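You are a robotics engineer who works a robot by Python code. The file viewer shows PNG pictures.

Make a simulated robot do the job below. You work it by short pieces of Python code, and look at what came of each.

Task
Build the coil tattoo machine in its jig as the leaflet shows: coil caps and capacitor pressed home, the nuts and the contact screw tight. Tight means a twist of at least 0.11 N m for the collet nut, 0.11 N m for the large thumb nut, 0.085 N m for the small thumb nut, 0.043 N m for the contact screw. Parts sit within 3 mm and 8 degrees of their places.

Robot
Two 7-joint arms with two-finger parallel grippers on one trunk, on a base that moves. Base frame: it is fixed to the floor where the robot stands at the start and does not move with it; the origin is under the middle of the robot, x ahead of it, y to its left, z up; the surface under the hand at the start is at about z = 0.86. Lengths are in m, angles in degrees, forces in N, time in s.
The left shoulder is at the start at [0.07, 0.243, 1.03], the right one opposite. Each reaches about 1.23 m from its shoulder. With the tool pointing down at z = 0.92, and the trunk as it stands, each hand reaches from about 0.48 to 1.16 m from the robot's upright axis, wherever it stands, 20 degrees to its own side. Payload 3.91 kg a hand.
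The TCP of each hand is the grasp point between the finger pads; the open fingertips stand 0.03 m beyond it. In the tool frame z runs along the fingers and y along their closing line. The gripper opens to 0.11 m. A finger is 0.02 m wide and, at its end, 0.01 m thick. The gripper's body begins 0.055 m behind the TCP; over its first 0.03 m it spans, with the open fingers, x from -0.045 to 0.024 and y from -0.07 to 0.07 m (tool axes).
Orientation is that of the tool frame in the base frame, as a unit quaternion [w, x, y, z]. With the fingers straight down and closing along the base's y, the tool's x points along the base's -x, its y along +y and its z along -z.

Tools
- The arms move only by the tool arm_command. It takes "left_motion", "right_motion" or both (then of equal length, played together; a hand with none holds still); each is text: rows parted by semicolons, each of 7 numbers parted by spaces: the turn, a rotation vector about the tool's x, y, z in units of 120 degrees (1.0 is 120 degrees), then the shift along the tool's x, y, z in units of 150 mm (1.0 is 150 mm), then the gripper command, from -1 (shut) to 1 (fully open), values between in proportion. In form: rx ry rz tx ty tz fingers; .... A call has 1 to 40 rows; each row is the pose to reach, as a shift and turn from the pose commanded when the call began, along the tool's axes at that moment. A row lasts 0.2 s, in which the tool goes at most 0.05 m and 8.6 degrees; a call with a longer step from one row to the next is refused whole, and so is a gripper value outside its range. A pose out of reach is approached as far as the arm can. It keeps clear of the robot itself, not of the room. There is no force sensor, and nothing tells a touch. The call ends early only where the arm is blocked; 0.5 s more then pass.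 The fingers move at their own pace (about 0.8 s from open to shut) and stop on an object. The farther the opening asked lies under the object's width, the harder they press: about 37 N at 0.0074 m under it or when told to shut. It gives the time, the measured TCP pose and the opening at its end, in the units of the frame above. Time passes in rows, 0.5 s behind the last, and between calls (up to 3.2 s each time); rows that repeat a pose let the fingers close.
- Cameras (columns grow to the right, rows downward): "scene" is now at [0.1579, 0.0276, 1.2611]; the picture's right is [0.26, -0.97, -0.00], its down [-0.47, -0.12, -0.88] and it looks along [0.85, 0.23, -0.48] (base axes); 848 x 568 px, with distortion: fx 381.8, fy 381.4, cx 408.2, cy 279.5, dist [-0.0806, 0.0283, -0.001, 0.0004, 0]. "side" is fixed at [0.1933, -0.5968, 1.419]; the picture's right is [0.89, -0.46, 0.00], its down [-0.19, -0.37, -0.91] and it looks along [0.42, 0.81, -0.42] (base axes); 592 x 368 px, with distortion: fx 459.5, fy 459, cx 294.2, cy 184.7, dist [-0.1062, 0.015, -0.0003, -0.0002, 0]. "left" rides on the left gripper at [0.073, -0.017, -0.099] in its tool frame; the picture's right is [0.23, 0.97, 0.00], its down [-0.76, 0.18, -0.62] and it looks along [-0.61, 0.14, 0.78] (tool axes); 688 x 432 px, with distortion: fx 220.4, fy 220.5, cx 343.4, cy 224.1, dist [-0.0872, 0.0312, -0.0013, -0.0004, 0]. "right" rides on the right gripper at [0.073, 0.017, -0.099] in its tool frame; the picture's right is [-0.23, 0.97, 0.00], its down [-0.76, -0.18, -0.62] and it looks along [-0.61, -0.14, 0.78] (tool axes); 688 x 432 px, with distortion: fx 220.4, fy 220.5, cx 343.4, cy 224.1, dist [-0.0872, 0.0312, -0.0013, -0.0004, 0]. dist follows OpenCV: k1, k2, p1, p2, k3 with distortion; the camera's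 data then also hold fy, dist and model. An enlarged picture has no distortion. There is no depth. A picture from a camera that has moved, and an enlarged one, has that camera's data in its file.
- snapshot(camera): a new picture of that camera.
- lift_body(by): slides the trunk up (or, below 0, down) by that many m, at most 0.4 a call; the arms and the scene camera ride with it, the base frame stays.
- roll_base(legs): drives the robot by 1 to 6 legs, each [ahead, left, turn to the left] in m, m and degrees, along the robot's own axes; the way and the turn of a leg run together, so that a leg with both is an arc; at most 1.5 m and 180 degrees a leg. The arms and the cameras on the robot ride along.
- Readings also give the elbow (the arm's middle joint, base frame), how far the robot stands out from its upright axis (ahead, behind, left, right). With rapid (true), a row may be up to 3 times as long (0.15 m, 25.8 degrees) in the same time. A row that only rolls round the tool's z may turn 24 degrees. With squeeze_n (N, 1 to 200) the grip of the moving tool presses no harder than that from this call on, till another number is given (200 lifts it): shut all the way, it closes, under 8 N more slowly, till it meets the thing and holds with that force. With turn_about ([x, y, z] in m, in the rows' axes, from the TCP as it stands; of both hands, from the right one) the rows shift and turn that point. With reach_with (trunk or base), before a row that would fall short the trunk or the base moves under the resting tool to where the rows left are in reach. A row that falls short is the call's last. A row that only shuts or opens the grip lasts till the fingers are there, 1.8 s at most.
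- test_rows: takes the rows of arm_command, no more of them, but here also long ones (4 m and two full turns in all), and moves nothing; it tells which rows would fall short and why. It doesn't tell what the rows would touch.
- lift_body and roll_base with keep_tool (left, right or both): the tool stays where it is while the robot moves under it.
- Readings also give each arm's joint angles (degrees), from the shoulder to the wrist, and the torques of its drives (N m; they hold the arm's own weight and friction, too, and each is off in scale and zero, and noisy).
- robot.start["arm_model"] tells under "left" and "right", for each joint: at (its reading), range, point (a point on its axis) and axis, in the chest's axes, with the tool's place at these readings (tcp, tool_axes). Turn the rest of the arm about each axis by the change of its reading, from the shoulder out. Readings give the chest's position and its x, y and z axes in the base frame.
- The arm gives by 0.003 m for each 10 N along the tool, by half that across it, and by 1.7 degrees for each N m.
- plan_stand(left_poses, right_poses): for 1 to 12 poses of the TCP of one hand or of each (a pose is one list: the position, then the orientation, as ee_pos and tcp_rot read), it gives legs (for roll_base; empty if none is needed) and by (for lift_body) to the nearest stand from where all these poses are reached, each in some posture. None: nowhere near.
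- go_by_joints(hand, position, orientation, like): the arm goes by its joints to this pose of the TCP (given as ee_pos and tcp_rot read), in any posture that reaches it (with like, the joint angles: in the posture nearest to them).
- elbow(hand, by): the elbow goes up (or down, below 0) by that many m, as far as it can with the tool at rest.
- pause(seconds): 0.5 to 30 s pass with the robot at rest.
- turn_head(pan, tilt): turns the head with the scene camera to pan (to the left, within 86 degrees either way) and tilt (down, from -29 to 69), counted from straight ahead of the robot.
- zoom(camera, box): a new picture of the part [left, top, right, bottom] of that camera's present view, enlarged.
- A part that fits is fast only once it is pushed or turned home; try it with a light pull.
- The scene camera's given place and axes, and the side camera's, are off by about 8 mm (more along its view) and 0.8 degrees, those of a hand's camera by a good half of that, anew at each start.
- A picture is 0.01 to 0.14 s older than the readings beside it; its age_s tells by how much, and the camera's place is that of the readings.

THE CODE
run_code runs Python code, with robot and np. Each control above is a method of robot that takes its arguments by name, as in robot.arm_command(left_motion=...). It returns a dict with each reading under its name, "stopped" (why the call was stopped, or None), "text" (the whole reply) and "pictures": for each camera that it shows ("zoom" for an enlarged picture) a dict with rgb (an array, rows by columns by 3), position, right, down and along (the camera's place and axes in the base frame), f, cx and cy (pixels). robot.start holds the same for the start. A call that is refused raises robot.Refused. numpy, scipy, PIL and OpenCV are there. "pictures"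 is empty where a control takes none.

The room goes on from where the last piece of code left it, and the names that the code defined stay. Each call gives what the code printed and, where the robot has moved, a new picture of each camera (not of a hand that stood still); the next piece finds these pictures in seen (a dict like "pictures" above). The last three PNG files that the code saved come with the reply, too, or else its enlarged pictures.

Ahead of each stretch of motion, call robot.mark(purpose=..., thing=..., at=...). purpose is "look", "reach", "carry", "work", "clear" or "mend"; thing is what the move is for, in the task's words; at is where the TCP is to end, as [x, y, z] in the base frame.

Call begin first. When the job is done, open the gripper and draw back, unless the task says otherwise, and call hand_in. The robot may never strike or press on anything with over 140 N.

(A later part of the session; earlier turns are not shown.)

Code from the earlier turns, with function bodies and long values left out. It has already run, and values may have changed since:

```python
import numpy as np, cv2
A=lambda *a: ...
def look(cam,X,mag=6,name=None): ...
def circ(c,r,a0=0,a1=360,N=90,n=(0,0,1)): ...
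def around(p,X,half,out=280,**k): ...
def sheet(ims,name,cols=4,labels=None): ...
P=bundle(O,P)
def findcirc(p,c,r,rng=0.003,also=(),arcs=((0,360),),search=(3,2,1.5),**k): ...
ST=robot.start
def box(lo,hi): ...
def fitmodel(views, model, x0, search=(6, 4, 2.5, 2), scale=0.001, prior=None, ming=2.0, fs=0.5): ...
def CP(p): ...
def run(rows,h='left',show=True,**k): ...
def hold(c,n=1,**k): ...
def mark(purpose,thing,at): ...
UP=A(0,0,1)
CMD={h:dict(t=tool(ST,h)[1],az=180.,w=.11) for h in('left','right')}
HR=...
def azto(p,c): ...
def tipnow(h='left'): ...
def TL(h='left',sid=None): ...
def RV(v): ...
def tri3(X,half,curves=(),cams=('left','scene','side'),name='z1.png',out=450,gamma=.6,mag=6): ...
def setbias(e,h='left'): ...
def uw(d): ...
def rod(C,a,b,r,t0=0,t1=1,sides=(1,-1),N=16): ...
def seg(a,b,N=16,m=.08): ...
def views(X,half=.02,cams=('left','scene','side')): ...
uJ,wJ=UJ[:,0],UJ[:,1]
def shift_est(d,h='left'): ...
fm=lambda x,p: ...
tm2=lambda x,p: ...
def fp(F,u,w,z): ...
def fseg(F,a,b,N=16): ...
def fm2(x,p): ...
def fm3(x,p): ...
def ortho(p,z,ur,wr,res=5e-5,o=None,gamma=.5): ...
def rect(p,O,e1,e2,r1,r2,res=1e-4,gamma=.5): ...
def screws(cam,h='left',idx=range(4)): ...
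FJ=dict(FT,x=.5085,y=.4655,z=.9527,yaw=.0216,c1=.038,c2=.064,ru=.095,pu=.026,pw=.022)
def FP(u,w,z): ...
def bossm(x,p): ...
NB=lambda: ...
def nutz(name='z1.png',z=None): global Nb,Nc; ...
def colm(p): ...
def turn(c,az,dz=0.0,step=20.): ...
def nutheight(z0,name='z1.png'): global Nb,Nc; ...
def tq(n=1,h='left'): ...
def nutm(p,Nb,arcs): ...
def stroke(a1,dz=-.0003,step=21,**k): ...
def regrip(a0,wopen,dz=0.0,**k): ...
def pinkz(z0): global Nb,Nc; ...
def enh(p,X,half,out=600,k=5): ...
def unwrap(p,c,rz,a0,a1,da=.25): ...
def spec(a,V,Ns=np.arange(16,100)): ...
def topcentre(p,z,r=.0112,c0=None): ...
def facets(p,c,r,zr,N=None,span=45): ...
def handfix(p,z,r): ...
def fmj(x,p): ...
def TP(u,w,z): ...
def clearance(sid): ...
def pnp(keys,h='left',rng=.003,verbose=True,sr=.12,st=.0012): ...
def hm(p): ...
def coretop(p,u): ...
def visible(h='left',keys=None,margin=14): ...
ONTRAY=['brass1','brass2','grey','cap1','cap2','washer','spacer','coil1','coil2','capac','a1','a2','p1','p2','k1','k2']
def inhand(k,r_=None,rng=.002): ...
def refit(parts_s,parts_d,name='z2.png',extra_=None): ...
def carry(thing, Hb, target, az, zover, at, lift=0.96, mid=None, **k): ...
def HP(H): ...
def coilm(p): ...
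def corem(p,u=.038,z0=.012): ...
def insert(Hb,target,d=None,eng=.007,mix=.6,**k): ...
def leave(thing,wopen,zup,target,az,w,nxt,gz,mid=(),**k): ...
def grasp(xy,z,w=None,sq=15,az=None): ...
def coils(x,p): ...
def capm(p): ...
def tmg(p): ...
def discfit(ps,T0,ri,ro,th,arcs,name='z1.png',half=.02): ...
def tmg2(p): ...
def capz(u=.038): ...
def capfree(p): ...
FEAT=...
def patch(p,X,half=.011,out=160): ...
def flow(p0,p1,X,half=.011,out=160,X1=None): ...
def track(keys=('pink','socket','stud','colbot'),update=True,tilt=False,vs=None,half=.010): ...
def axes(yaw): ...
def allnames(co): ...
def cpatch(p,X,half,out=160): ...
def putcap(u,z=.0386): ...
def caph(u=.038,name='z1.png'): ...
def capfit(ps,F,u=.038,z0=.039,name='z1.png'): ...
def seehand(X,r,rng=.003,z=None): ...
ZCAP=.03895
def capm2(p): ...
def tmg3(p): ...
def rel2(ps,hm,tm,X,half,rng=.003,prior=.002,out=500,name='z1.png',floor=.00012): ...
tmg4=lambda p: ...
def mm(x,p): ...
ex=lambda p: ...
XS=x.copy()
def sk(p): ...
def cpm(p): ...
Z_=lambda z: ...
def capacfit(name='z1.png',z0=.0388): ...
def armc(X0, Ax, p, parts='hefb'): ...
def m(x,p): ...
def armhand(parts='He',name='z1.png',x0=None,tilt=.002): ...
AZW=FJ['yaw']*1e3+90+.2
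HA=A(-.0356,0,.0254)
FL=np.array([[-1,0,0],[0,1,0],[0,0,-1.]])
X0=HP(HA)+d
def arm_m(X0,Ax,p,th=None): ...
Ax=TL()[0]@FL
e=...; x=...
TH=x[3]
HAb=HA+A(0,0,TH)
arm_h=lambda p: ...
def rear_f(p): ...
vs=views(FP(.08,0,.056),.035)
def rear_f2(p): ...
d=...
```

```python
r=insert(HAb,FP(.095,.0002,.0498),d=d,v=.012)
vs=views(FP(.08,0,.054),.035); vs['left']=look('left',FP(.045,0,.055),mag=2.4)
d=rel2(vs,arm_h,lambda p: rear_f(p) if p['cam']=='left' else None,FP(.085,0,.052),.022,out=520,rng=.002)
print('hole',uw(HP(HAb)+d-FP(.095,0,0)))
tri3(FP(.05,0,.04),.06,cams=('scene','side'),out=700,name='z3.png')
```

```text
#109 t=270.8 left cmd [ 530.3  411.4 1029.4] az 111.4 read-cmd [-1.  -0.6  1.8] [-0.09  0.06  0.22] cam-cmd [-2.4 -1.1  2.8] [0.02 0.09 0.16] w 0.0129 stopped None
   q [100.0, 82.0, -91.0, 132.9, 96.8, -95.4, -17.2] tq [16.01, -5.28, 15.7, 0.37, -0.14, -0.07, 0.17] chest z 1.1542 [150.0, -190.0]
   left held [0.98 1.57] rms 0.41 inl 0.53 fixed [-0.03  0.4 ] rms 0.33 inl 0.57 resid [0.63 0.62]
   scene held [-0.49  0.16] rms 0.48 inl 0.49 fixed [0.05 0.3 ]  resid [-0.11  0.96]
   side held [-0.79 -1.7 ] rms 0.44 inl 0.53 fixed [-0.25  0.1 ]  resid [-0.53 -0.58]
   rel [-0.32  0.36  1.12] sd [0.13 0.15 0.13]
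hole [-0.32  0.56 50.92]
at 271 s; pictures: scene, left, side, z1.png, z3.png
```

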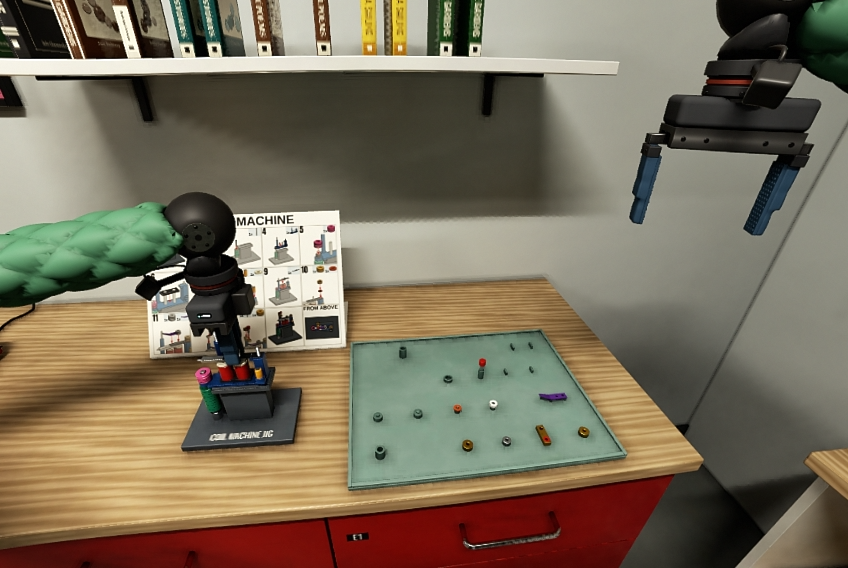

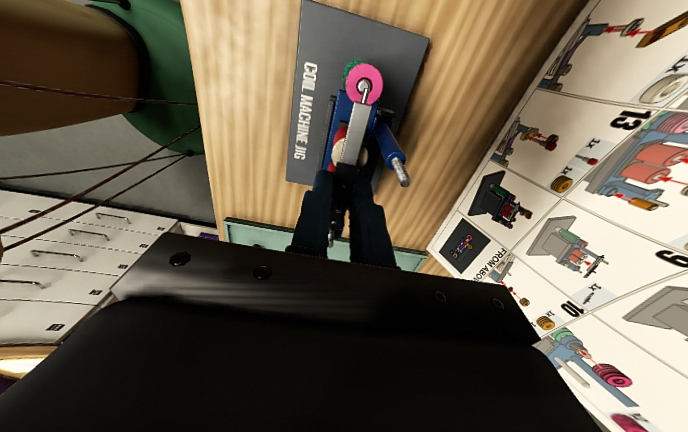

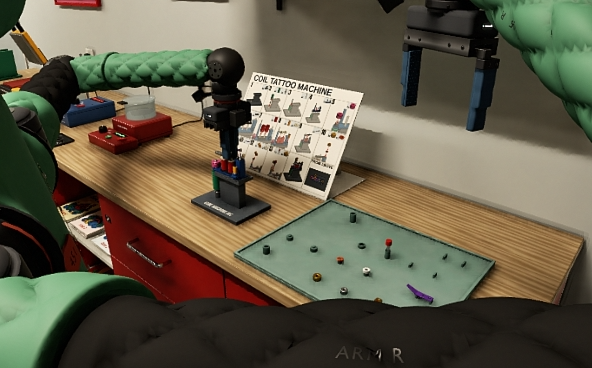

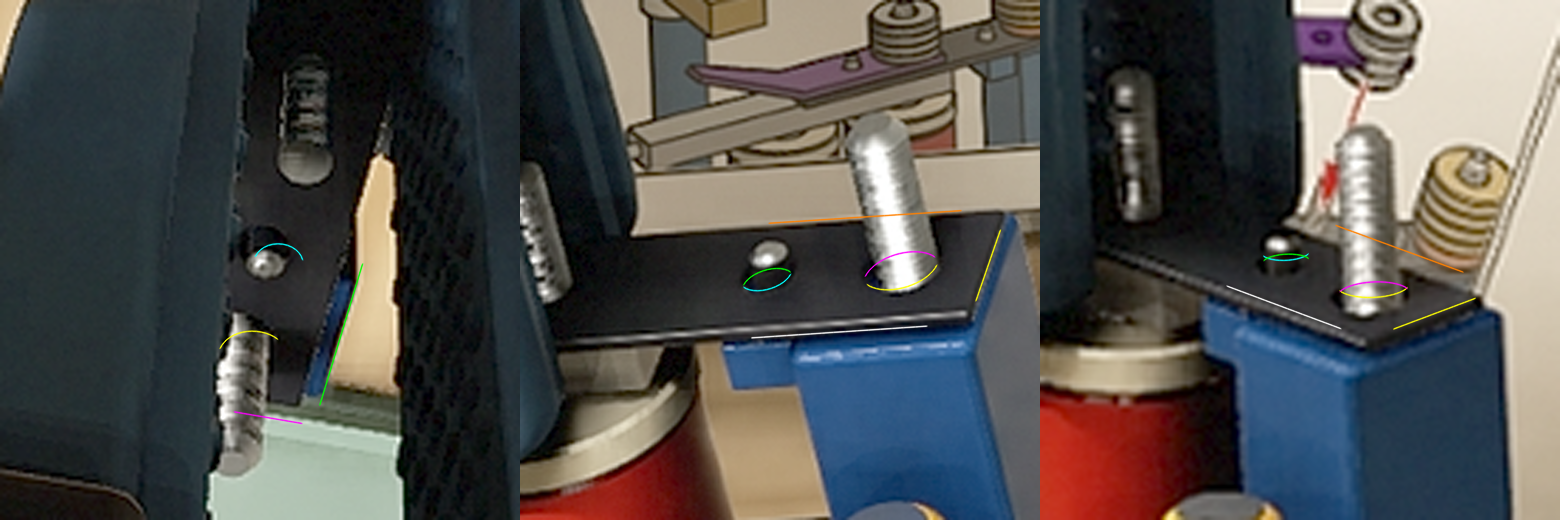

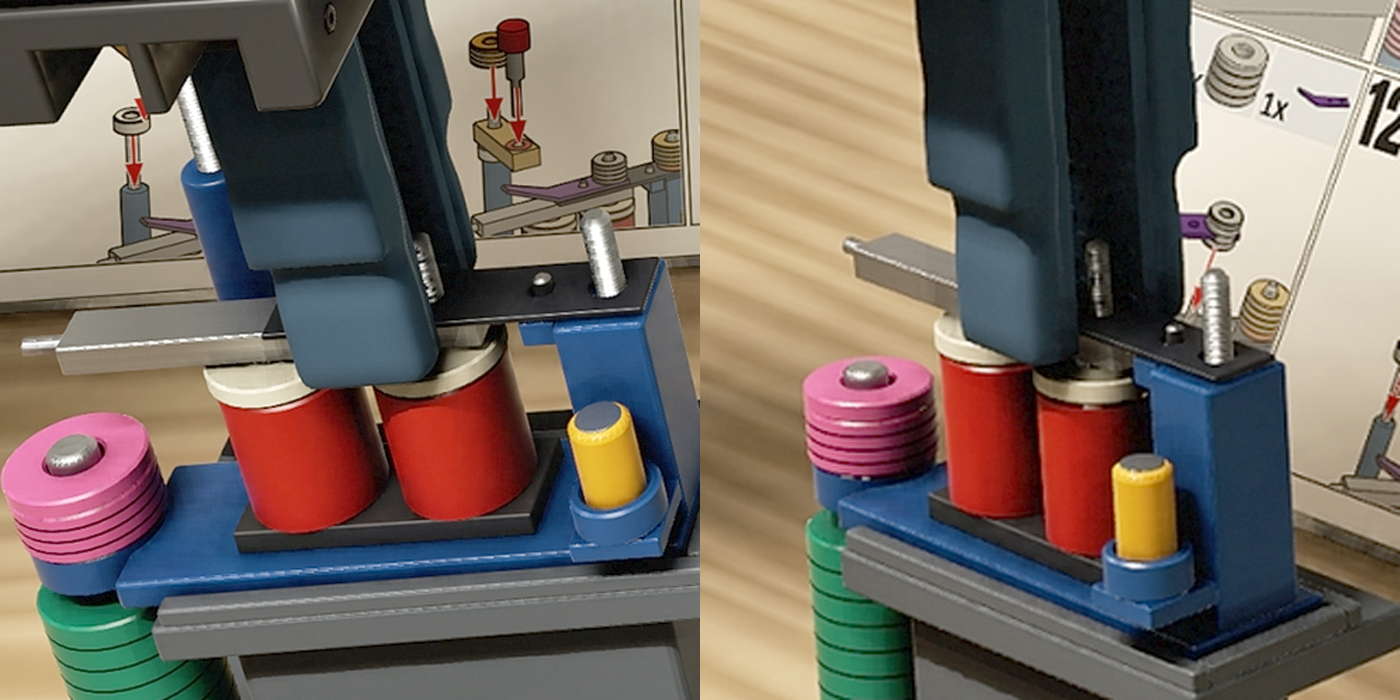

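```python
shift_est(d*A(1,1,.6)); c=CMD['left']
mark('carry','armature bar',c['t']-UP*.0005)
run(hold(dict(c,t=c['t']-UP*.0005),1),show=False)
print(P['washer'],HR['washer'],HR['brass1'],HR['grey'],HR['spacer'])
r=leave('armature bar',.024,FJ['z']+.082,P['washer']+UP*.003,111.6,.026,'washer',P['washer'][2]-.002,mid=[FP(.13,0,.082)])
pnp(visible())
print('tip-washer',(tipnow()-P['washer'])*1e3)
tri3(P['washer']-UP*.002,.02,curves=[circ(P['washer'],.003),circ(P['washer'],.0069)])
track(keys=('pink','socket','colbot'))
tri3(FP(.055,0,.04),.06,cams=('scene','side'),out=800,name='z3.png')
```

```text
[0.6375 0.0691 0.8778] (3.02, 6.9) (2.88, 8.2) (2.38, 6.8) (2.97, 6.7)
17 [59,1,1005] [59,1,1020] [70,1,1033] [101,1,1034] [140,-1,1031] [179,-4,1026] [217,-7,1020] [256,-10,1014] [295,-13,1008] [334,-17,1002] [372,-20,993] [407,-23,975] [417,-24,940] [417,-24,912] [417,-24,896] [417,-24,885] [417,-24,879]
#112 t=276.7 left cmd [638.8  69.4 908.7] az 111.6 read-cmd [-0.6  0.1  3.1] [-0.03  0.16  0.  ] cam-cmd [-0.3 -0.8  1.2] [-0.02  0.01 -0.09] w 0.025 stopped None
   q [91.9, 38.8, -98.2, 119.7, 87.4, -83.1, 12.6] tq [36.69, 0.75, 16.87, 2.61, -0.14, -0.03, 0.21] chest z 1.158 [180.0, -160.0]
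clear (np.float64(0.14982971132005327), np.float64(0.09886503299426147))
  pnp ['brass1', 'washer'] moved [1.28 0.   0.17] sd [0.13 0.21 0.32] res 0.1
   #112 est left tip [638.83  69.09 880.97] tcp err [ 0.03 -0.3   2.27] deg [-0.02  0.08 -0.04] tip err [-0.01 -0.31  2.27]
tip-washer [ 1.2878 -0.0125  3.1727]
frame moved (u,w,z) [ 0.22 -0.04  0.03] turn (yaw,pitch,roll) [0.05] n 2 rms 0.03
  from ref [ 0.32 -0.07  0.  ] 0.06
at 277 s; pictures: scene, left, side, z1.png, z3.png
```

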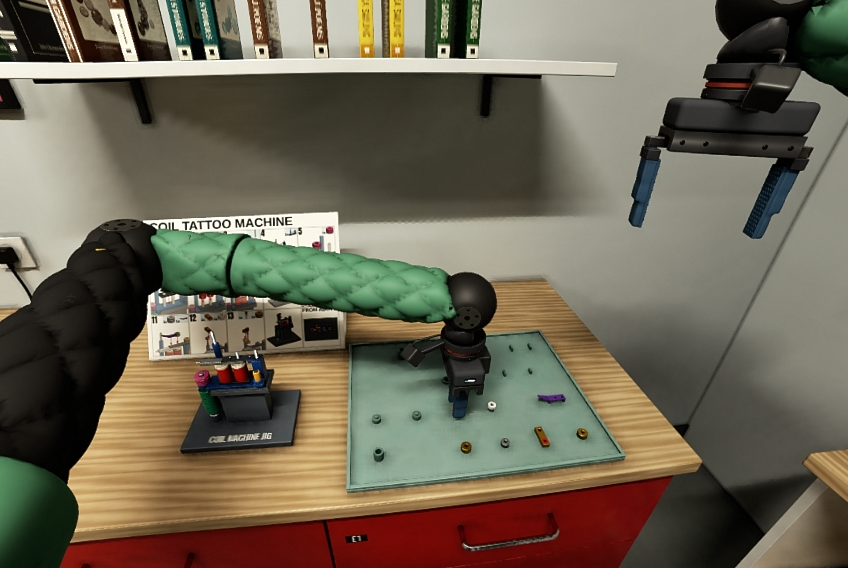

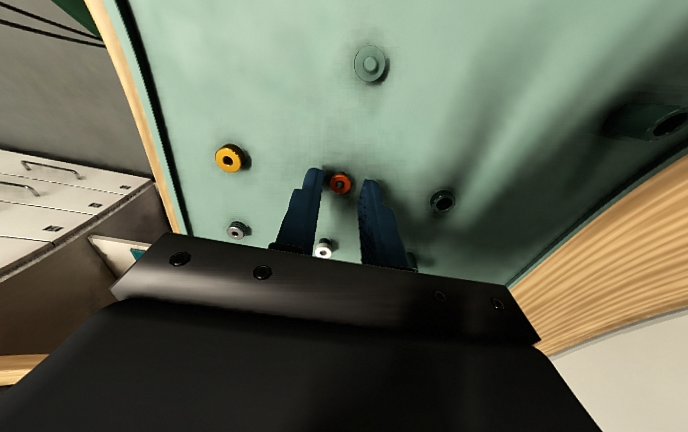

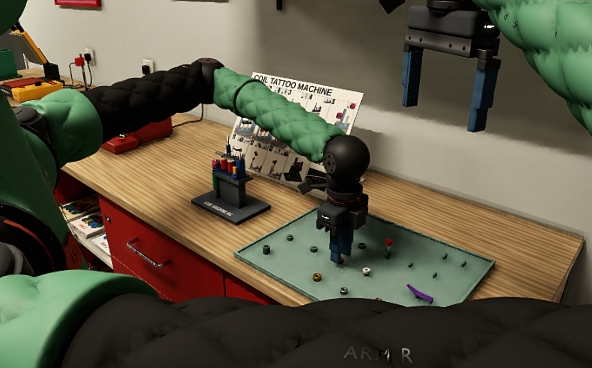

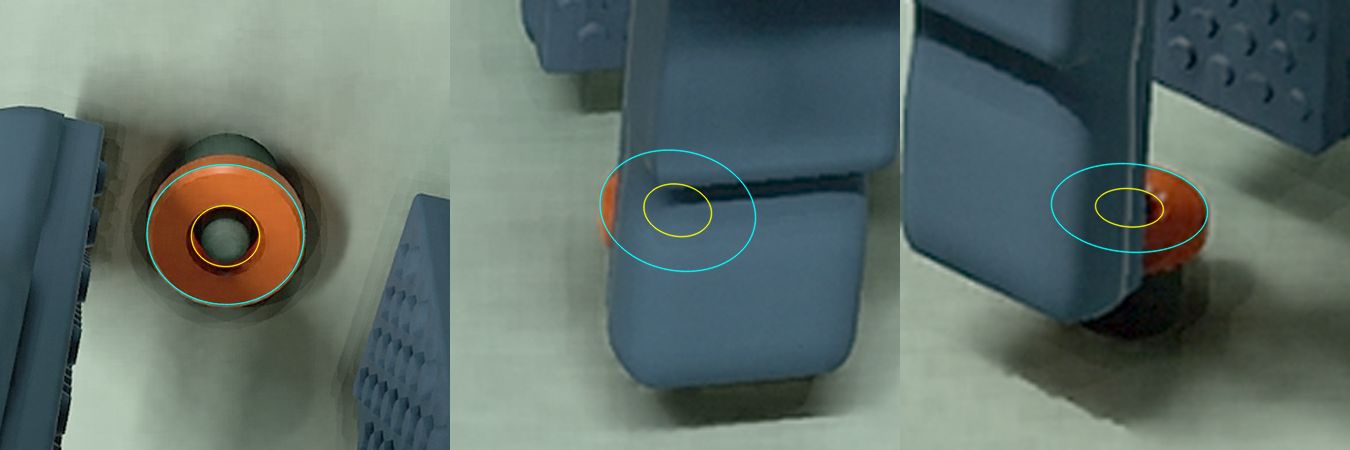

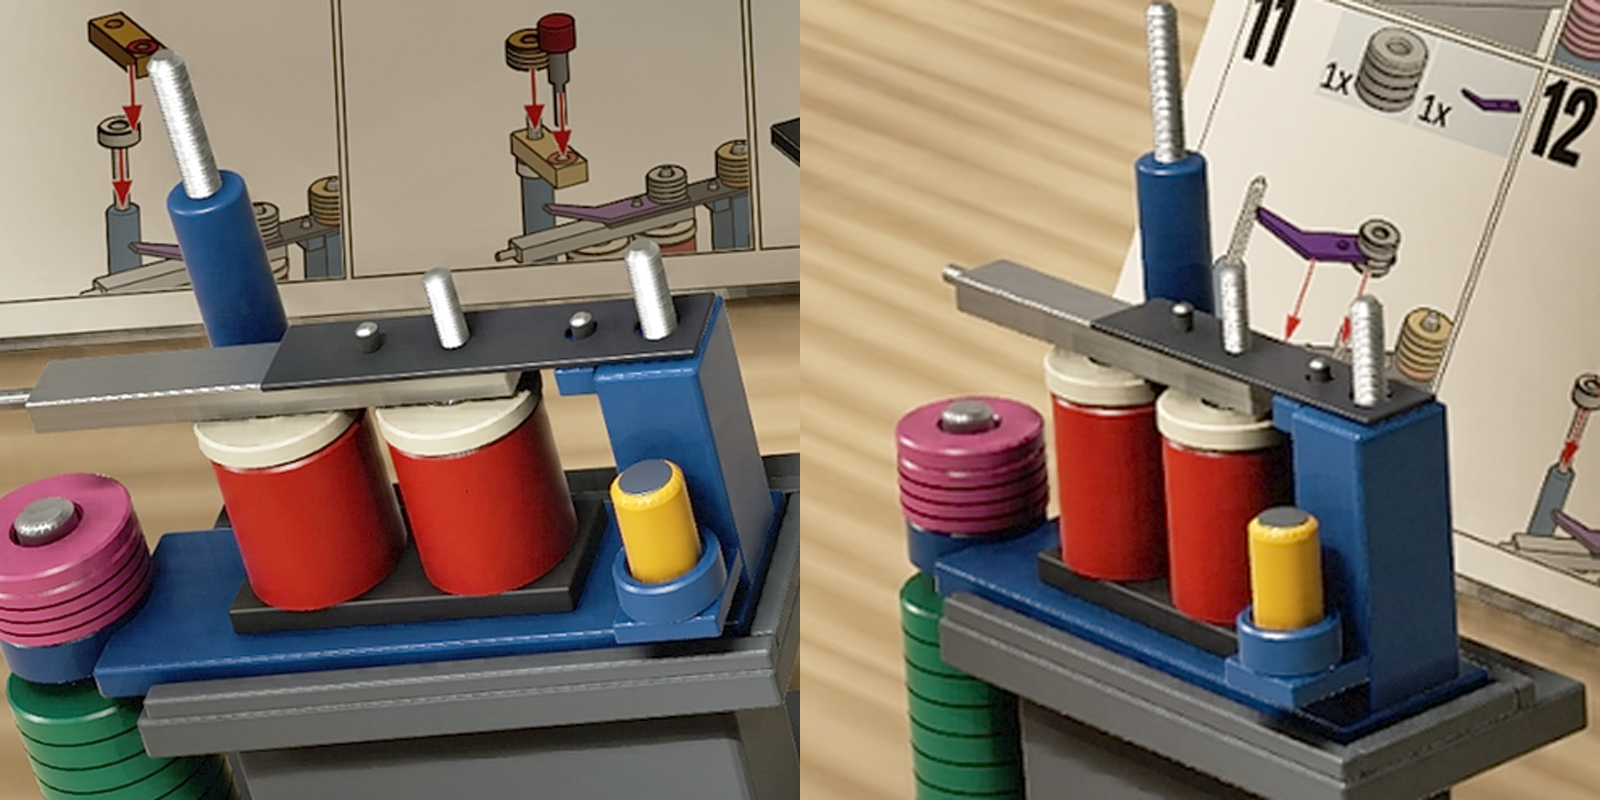

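```python
vj={k:look(k,FP(.05,0,.04),mag=5) for k in ('scene','side')}; REF=dict(vj); FREF=dict(FJ)
FEAT.update(capac=(.0947,-.018,.03),bar=(.012,0,.047),coil=(.038,-.008,.014),yoke=(.078,-.012,.008))
TK=('pink','socket','colbot','capac','coil','yoke','posttop')
r=grasp(P['washer'][:2],P['washer'][2]-.0024,sq=15)
HW=inhand('washer'); HWb=HW+A(0,0,.0025); ONTRAY.remove('washer')
r=carry('washer',HWb,FP(.095,0,.0700),94.,.078,FP(.095,0,.052))
p=look('left',HP(HW)); c,rf,e,E=findcirc(p,HP(HW),.003,.002); HW=(c-TL()[1])@TL()[0]; HWb=HW+A(0,0,.0025); print(HW,rf,e)
track(TK)
tri3(FP(.093,0,.066),.018,curves=[circ(HP(HW),.003),circ(HP(HWb),.0069)],out=520)
```

```text
#113 t=279.6 left cmd [637.6  69.4 903.1] az 111.6 read-cmd [-0.4 -0.4  2.3] [ 0.25 -0.03  0.  ] cam-cmd [-1.2 -0.5  0.4] [ 0.17 -0.11  0.04] w 0.0133 stopped None
   q [91.4, 38.8, -98.4, 120.0, 86.6, -83.1, 13.1] tq [36.24, -0.95, 17.33, 3.05, 0.23, 0.29, 0.17] chest z 1.158 [180.0, -160.0]
in hand washer [-1.49  0.11 27.6 ] 3.09 0.33
16 [417,-25,878] [417,-25,889] [417,-25,907] [412,-24,936] [387,-21,963] [353,-17,980] [317,-12,992] [282,-8,1005] [246,-4,1016] [209,0,1026] [172,2,1031] [141,2,1031] [121,2,1030] [109,2,1029] [98,2,1026] [94,2,1022]
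#114 t=283.7 left cmd [ 544.1  379.4 1052.1] az 94.0 read-cmd [-1.5 -0.9  2.1] [-0.08  0.08 -0.03] cam-cmd [-0.5 -0.9  1.9] [-0.18  0.05  0.07] w 0.0133 stopped None
   q [101.0, 77.6, -90.0, 132.1, 98.7, -96.1, -30.8] tq [18.42, -5.72, 15.31, -0.62, -0.01, -0.15, 0.17] chest z 1.1593 [140.0, -200.0]
[-0.0016  0.0001  0.0276] 0.003031967306637769 0.22775712046664803
frame moved (u,w,z) [ 0.09  0.2  -0.09] turn (yaw,pitch,roll) [-0.05] n 10 rms 0.06
  from ref [0.09 0.2  0.  ] -0.05
at 284 s; pictures: scene, left, side, z1.png
```

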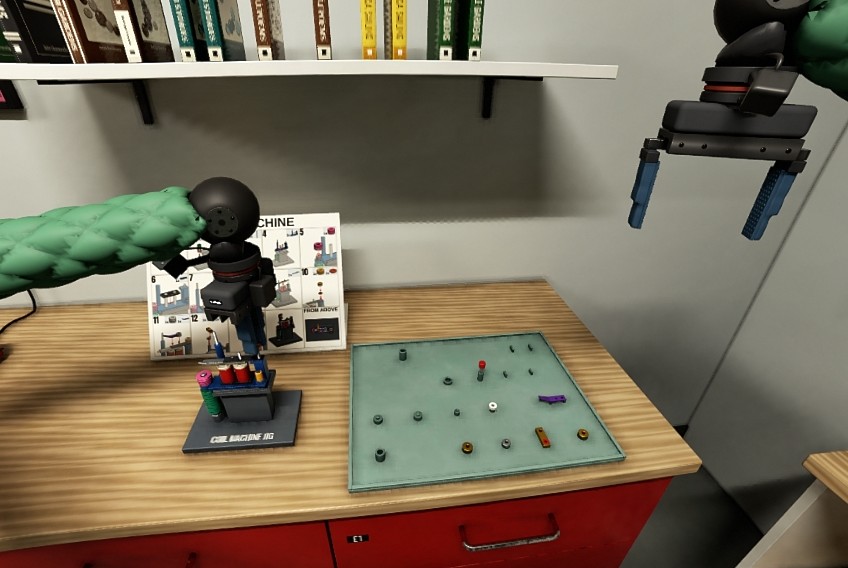

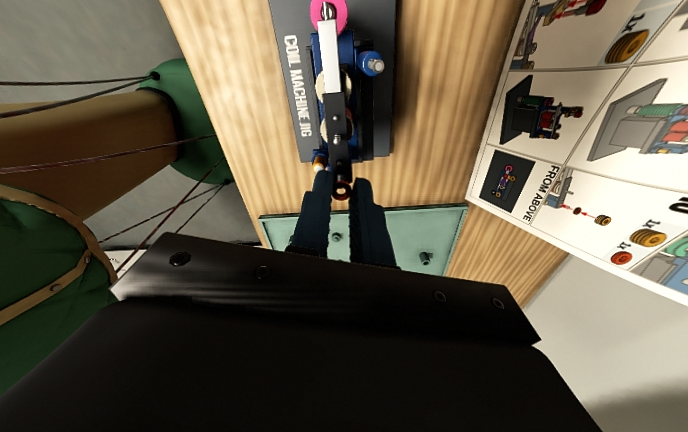

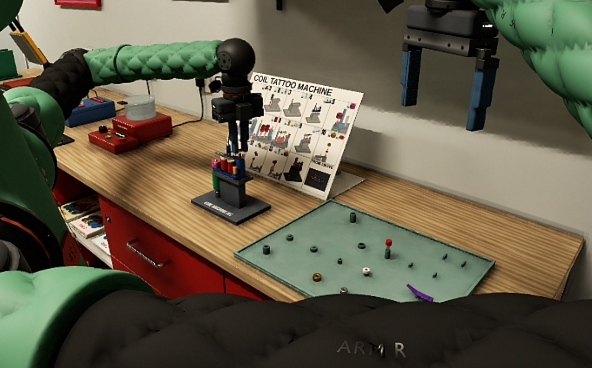

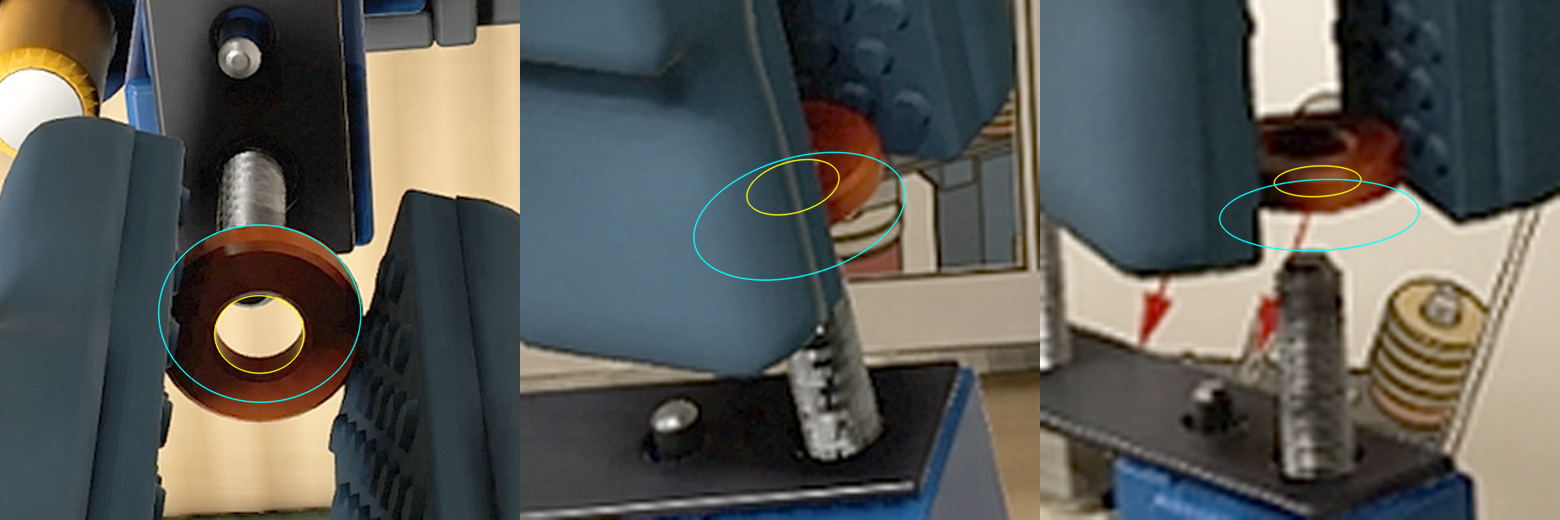

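```python
shift_est(A(0,0,.0026)-uJ*.0005)
def ring_h(H,Hb,ri,ro,ch=.0003):
    def f(p):
        T=HP(H); B=HP(Hb); az=azto(p,T); c=CMD['left']; R_,t_=TL()
        L=[circ(T-UP*ch*.5,ri,az-70,az+70,N=20),circ(T-UP*ch,ro,az+95,az+265,40),circ(B+UP*ch,ro,az-85,az+85,40)]
        if B[2]<T[2]-.004: L+=rod(CP(p),B+UP*.001,T-UP*.001,ro,N=8)
        return unhidden(p,L)
    return f
def unhidden(p,L,w=None,margin=.0008,minn=4):
    # drops curve points that a finger hides
    R_,t_=TL(); w=ST['left_grip_width'] if w is None else w; C=(CP(p)-t_)@R_; out=[]
    boxes=[(A(-.010-margin,min(s*(w/2-.0002),s*(w/2+th)),z0),A(.010+margin,max(s*(w/2-.0002),s*(w/2+th)),z1)) for s in(1,-1) for th,z0,z1 in((.0103+margin,0,.03+margin),(.015+margin,-.055,.002))]
    for c in L:
        c=np.asarray(c); Y=(c-t_)@R_; Dv=C-Y; vis=np.ones(len(c),bool)
        for lo,hi in boxes:
            with np.errstate(divide='ignore',invalid='ignore'): a=(lo-Y)/Dv; b=(hi-Y)/Dv
            t0=np.minimum(a,b).max(1); t1=np.maximum(a,b).min(1); vis&=~((t1>np.maximum(t0,0))&(t0<1))
        idx=np.where(vis)[0]
        for g in np.split(idx,np.where(np.diff(idx)>1)[0]+1):
            if len(g)>=minn: out.append(c[g])
    return out
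def rear_f3(p):
    az=azto(p,FP(.095,0,0))
    if p['cam']=='left': return unhidden(p,rod(CP(p),FP(.095,0,.052),FP(.095,0,.0575),.00245,N=8)+[circ(FP(.084,0,.0535),.0015,az+80,az+280,14),circ(FP(.0947,-.018,.0379),.00379,N=24)][:1])
    return unhidden(p,rod(CP(p),FP(.095,0,.0525),FP(.095,0,.063),.00245,N=14)+[circ(FP(.095,0,.0512),.00245,az-60,az+60,10)][:0]+[seg(FP(.102,-.0083,.02),FP(.102,-.0083,.045))][:0])+[circ(FP(XS[0],XS[1],.0379),.00379,az-90,az+90,N=20)]
vs=views(FP(.09,-.005,.058),.035)
d=rel2(vs,ring_h(HW,HWb,.003,.0069),rear_f3,FP(.093,-.003,.06),.028,out=520,rng=.002)
print('washer bottom',uw(HP(HWb)+d-FP(.095,0,0)))
```

```text
left held [ 0.12 -0.  ] rms 0.46 inl 0.59 fixed [-1.04  0.3 ] rms 0.23 inl 0.83 resid [ 0.35 -0.06]
   scene held [0.81 2.18] rms 0.46 inl 0.54 fixed [-0.5   0.34] rms 0.26 inl 0.78 resid [0.35 1.25]
   side held [-0.14 -0.03] rms 0.39 inl 0.60 fixed [-1.06  0.17] rms 0.35 inl 0.67 resid [-0.11 -1.39]
   rel [ 0.57  0.77 -1.36] sd [0.12 0.13 0.14]
washer bottom [ 0.13  0.59 71.24]
at 284 s; pictures: z1.png
```

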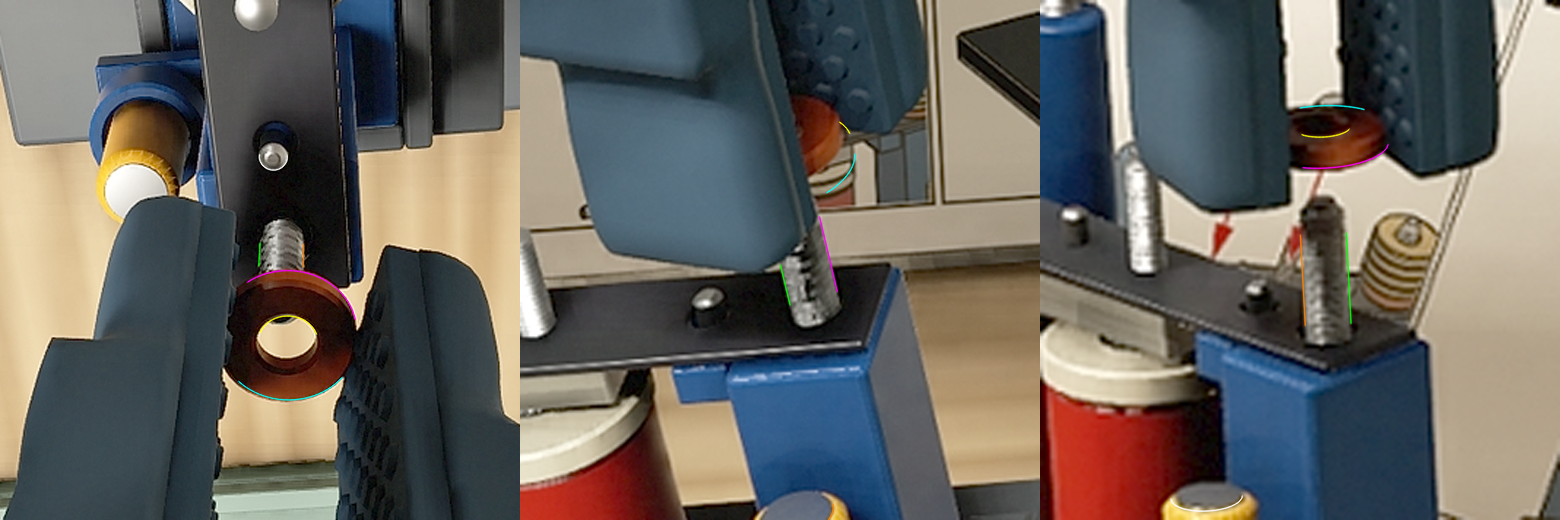

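```python
def framefull(F,p,xs):
    out=[]; Q=lambda *a: fp(F,*a)
    for u in(.038,.064):
        B=Q(u,0,ZCAP); az=azto(p,B); out+=[circ(B+UP*.0003,.011,az-50,az+(50 if p['cam']=='scene' else 10),20)]
    out+=rod(CP(p),Q(.095,0,.0525),Q(.095,0,.063),.00245,N=14)+rod(CP(p),Q(.026,.022,.055),Q(.026,.022,.064),.0055,N=10)+rod(CP(p),Q(.026,.022,.068),Q(.026,.022,.086),.00245,N=14)
    T=Q(xs[0],xs[1],.0379); az=azto(p,T); out+=[circ(T,.00379,N=24)]+rod(CP(p),T-UP*.011,T-UP*.003,.005,N=8)
    T=Q(0,0,.022); az=azto(p,T); out+=rod(CP(p),Q(0,0,.0185),Q(0,0,.021),.0114,N=4)[:0]
    return out
def m(x,p): return framefull(dict(FREF,x=x[0],y=x[1],z=x[2],yaw=x[3]),p,x[4:6])
x,e=fitmodel(list(REF.values()),m,[FREF['x'],FREF['y'],FREF['z'],FREF['yaw'],XS[0],XS[1]],search=(5,3,2,1.5),prior=[.002,.002,.0003,.001,.0005,.0005]); print((x*1e3).round(2),e,[round(FREF[k]*1e3,2) for k in('x','y','z','yaw')])
sheet([around(p,FP(.06,0,.05),.055,750,curves=m(x,p),gamma=.6) for p in REF.values()],'z2.png')
XF=x
```

```text
[507.67 465.69 953.67  21.15  94.47 -17.48] [(0.28, 1.0), (0.25, 1.0)] [np.float64(508.69), np.float64(466.14), np.float64(953.47), np.float64(21.24)]
at 284 s; pictures: z2.png
```

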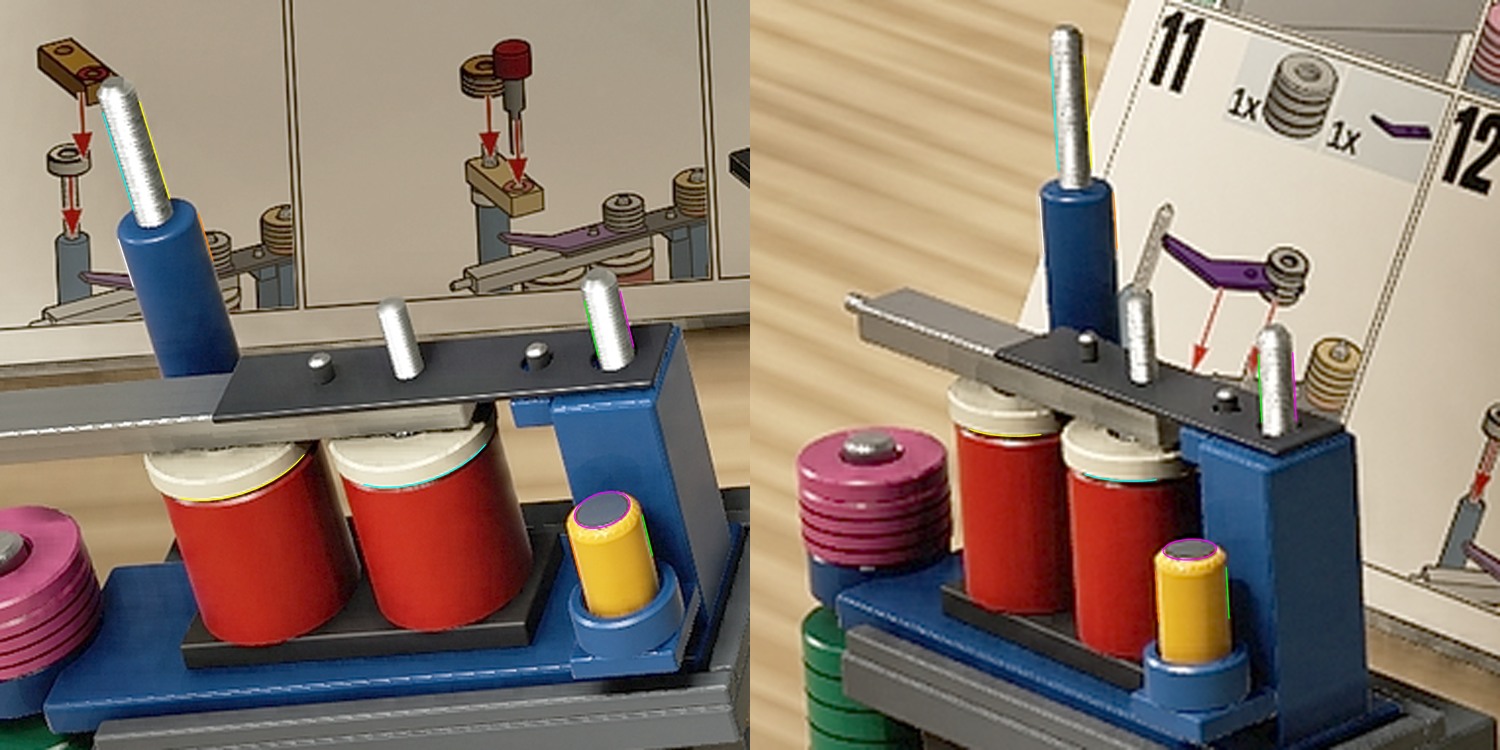

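```python
FREF.update(x=XF[0],y=XF[1],z=XF[2],yaw=XF[3]); FJ.update(FREF); XS[:2]=XF[4:6]; BIAS={'scene':A(0,0),'side':A(0,0)}
UJ=axes(FJ['yaw']*1e3); uJ,wJ=UJ[:,0],UJ[:,1]; AZW=FJ['yaw']*1e3+90; AZU=AZW+90
track(TK,update=False)
h0=ring_h(HW,HWb,.003,.0069)
def wh(p):
    if p['cam']=='scene':
        T=HP(HW); az=azto(p,T); return unhidden(p,[circ(T-UP*.0003,.0069,az+100,az+190,20)])
    return h0(p)
d=rel2(vs,wh,rear_f3,FP(.093,-.003,.06),.028,out=520,rng=.0018)
print('washer bottom',uw(HP(HWb)+d-FP(.095,0,0)))
```

```text
frame moved (u,w,z) [0.09 0.05 0.04] turn (yaw,pitch,roll) [-0.05] n 10 rms 0.03
   left held [ 0.12 -0.  ] rms 0.46 inl 0.59 fixed [0.38 0.14] rms 0.22 inl 0.84 resid [0.05 0.11]
   scene held [-0.63  0.18] rms 0.08 inl 0.97 fixed [-0.02 -0.04] rms 0.31 inl 0.73 resid [-0.16  0.13]
   side held [-0.14 -0.03] rms 0.39 inl 0.60 fixed [0.01 0.17] rms 0.31 inl 0.72 resid [ 0.32 -0.08]
   rel [-0.38 -0.28  0.11] sd [0.13 0.13 0.15]
washer bottom [-0.79  0.97 72.5 ]
at 284 s; pictures: z1.png
```

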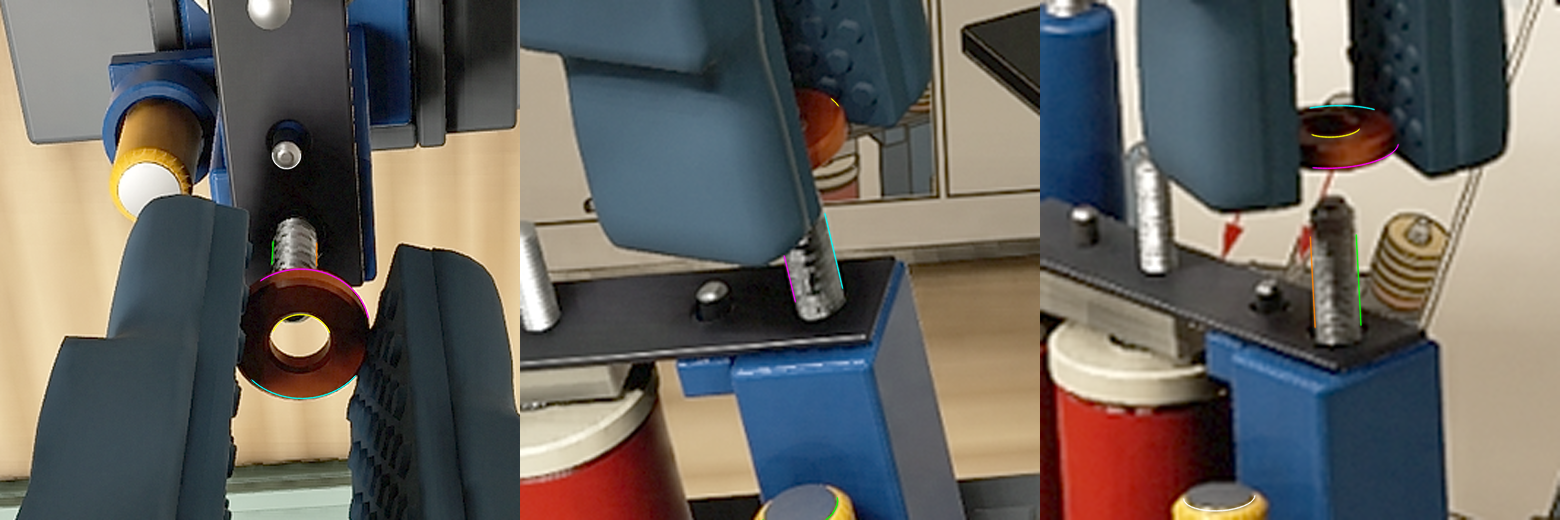

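```python
r=insert(HWb,FP(.095,0,.0535),d=d+uJ*.0002+wJ*.0001,eng=.009,v=.025)
vs=views(FP(.09,-.005,.055),.035)
tri3(FP(.093,0,.057),.018,curves=[circ(HP(HW),.003),circ(HP(HWb),.0069)],out=520)
track(TK,update=False,tilt=True)
```

```text
#115 t=285.9 left cmd [ 543.1  378.6 1033.7] az 94.0 read-cmd [-1.4 -1.   2.5] [-0.08  0.08 -0.03] cam-cmd [-1.5 -2.5  1.7] [-0.26  0.12 -0.03] w 0.0133 stopped None
   q [99.3, 77.7, -90.6, 132.6, 96.9, -94.7, -30.7] tq [18.08, -5.05, 14.65, -0.27, 0.0, -0.08, 0.18] chest z 1.1593 [140.0, -200.0]
frame moved (u,w,z) [ 0.28 -0.22  0.08] turn (yaw,pitch,roll) [-0.12 -0.02 -0.03] n 10 rms 0.02
at 286 s; pictures: scene, left, side, z1.png
```

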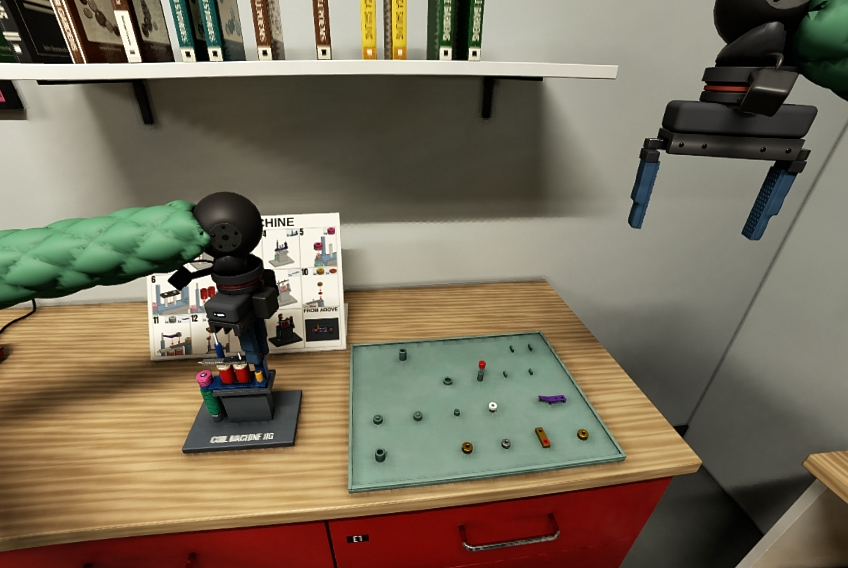

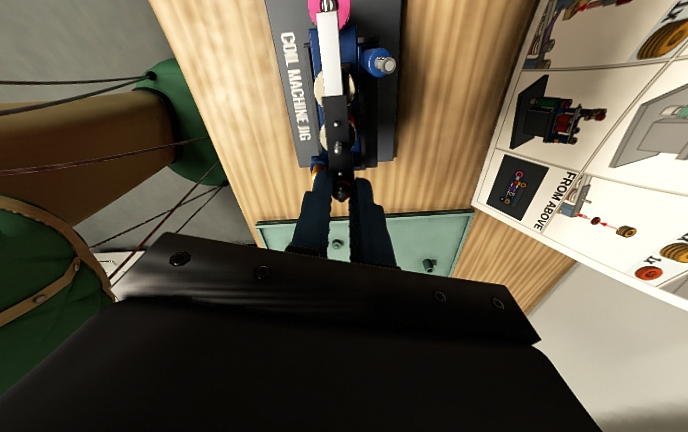

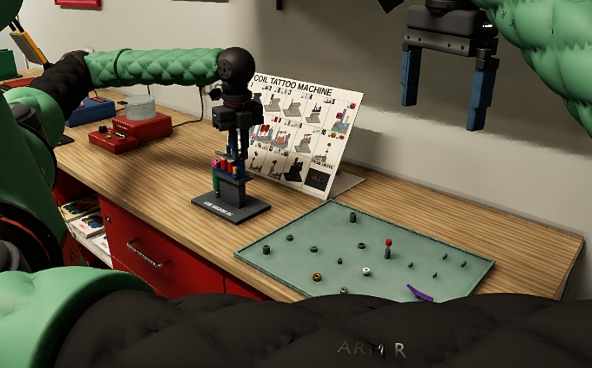

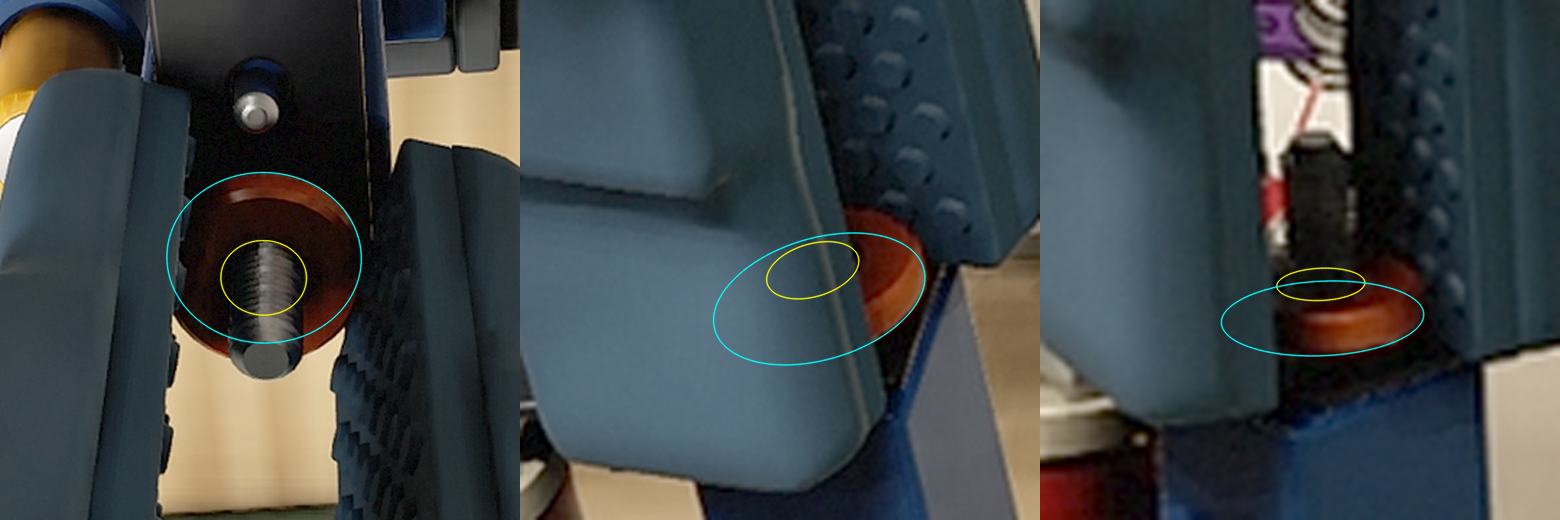

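```python
print(P['brass1'],P['brass2'],P['grey'])
r=leave('washer',.022,FJ['z']+.076,P['brass1']+UP*.002,190.,.030,'large thumb nut',P['brass1'][2]-.0055,mid=[FP(.14,-.004,.076)])
print(visible()); pnp([k for k in visible()])
print('tip-nut',(tipnow()-P['brass1'])*1e3)
tri3(P['brass1']-UP*.003,.02,curves=[circ(P['brass1'],.0029),circ(P['brass1'],.0082),circ(A(*P['brass1'][:2],.8676),.0085)])
track(TK)
tri3(FP(.075,0,.05),.035,cams=('scene','side'),out=700,name='z3.png')
```

```text
[0.5678 0.0414 0.8758] [ 0.6415 -0.1444  0.8758] [ 0.5917 -0.0189  0.8758]
20 [95,2,1009] [99,1,1022] [116,0,1026] [143,-5,1025] [174,-14,1021] [200,-22,1018] [223,-30,1014] [246,-38,1011] [268,-45,1008] [290,-52,1005] [312,-60,1001] [335,-67,998] [359,-76,994] [385,-84,986] [412,-93,966] [418,-95,932] [418,-95,907] [418,-95,892] [418,-95,881] [418,-95,876]
#117 t=291.6 left cmd [569.1  41.7 905.7] az 190.0 read-cmd [-0.4  0.6  0.1] [-0.01  0.11 -0.02] cam-cmd [-1.5 -1.  -0.5] [ 0.    0.03 -0.15] w 0.029 stopped None
   q [94.0, 36.6, -101.4, 127.2, 86.7, -80.8, 100.5] tq [35.2, -0.29, 16.22, 2.59, -0.12, -0.02, 0.18] chest z 1.1583 [270.0, -70.0]
clear (np.float64(0.14948081382862682), np.float64(0.11280568557873011))
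['brass1', 'brass2', 'grey', 'k1', 'k2']
  pnp ['brass1', 'brass2', 'grey', 'k1', 'k2'] moved [-0.24  0.41 -1.8 ] sd [0.19 0.1  0.27] res 0.7
   #117 est left tip [567.6   41.79 875.97] tcp err [-1.48  0.11  0.3 ] deg [ 0.01  0.09 -0.15] tip err [-1.53  0.11  0.3 ]
tip-nut [-0.2291  0.4136  0.2033]
frame moved (u,w,z) [-0.    0.06 -0.03] turn (yaw,pitch,roll) [0.] n 13 rms 0.02
  from ref [-0.    0.06  0.  ] 0.0
at 292 s; pictures: scene, left, side, z1.png, z3.png
```

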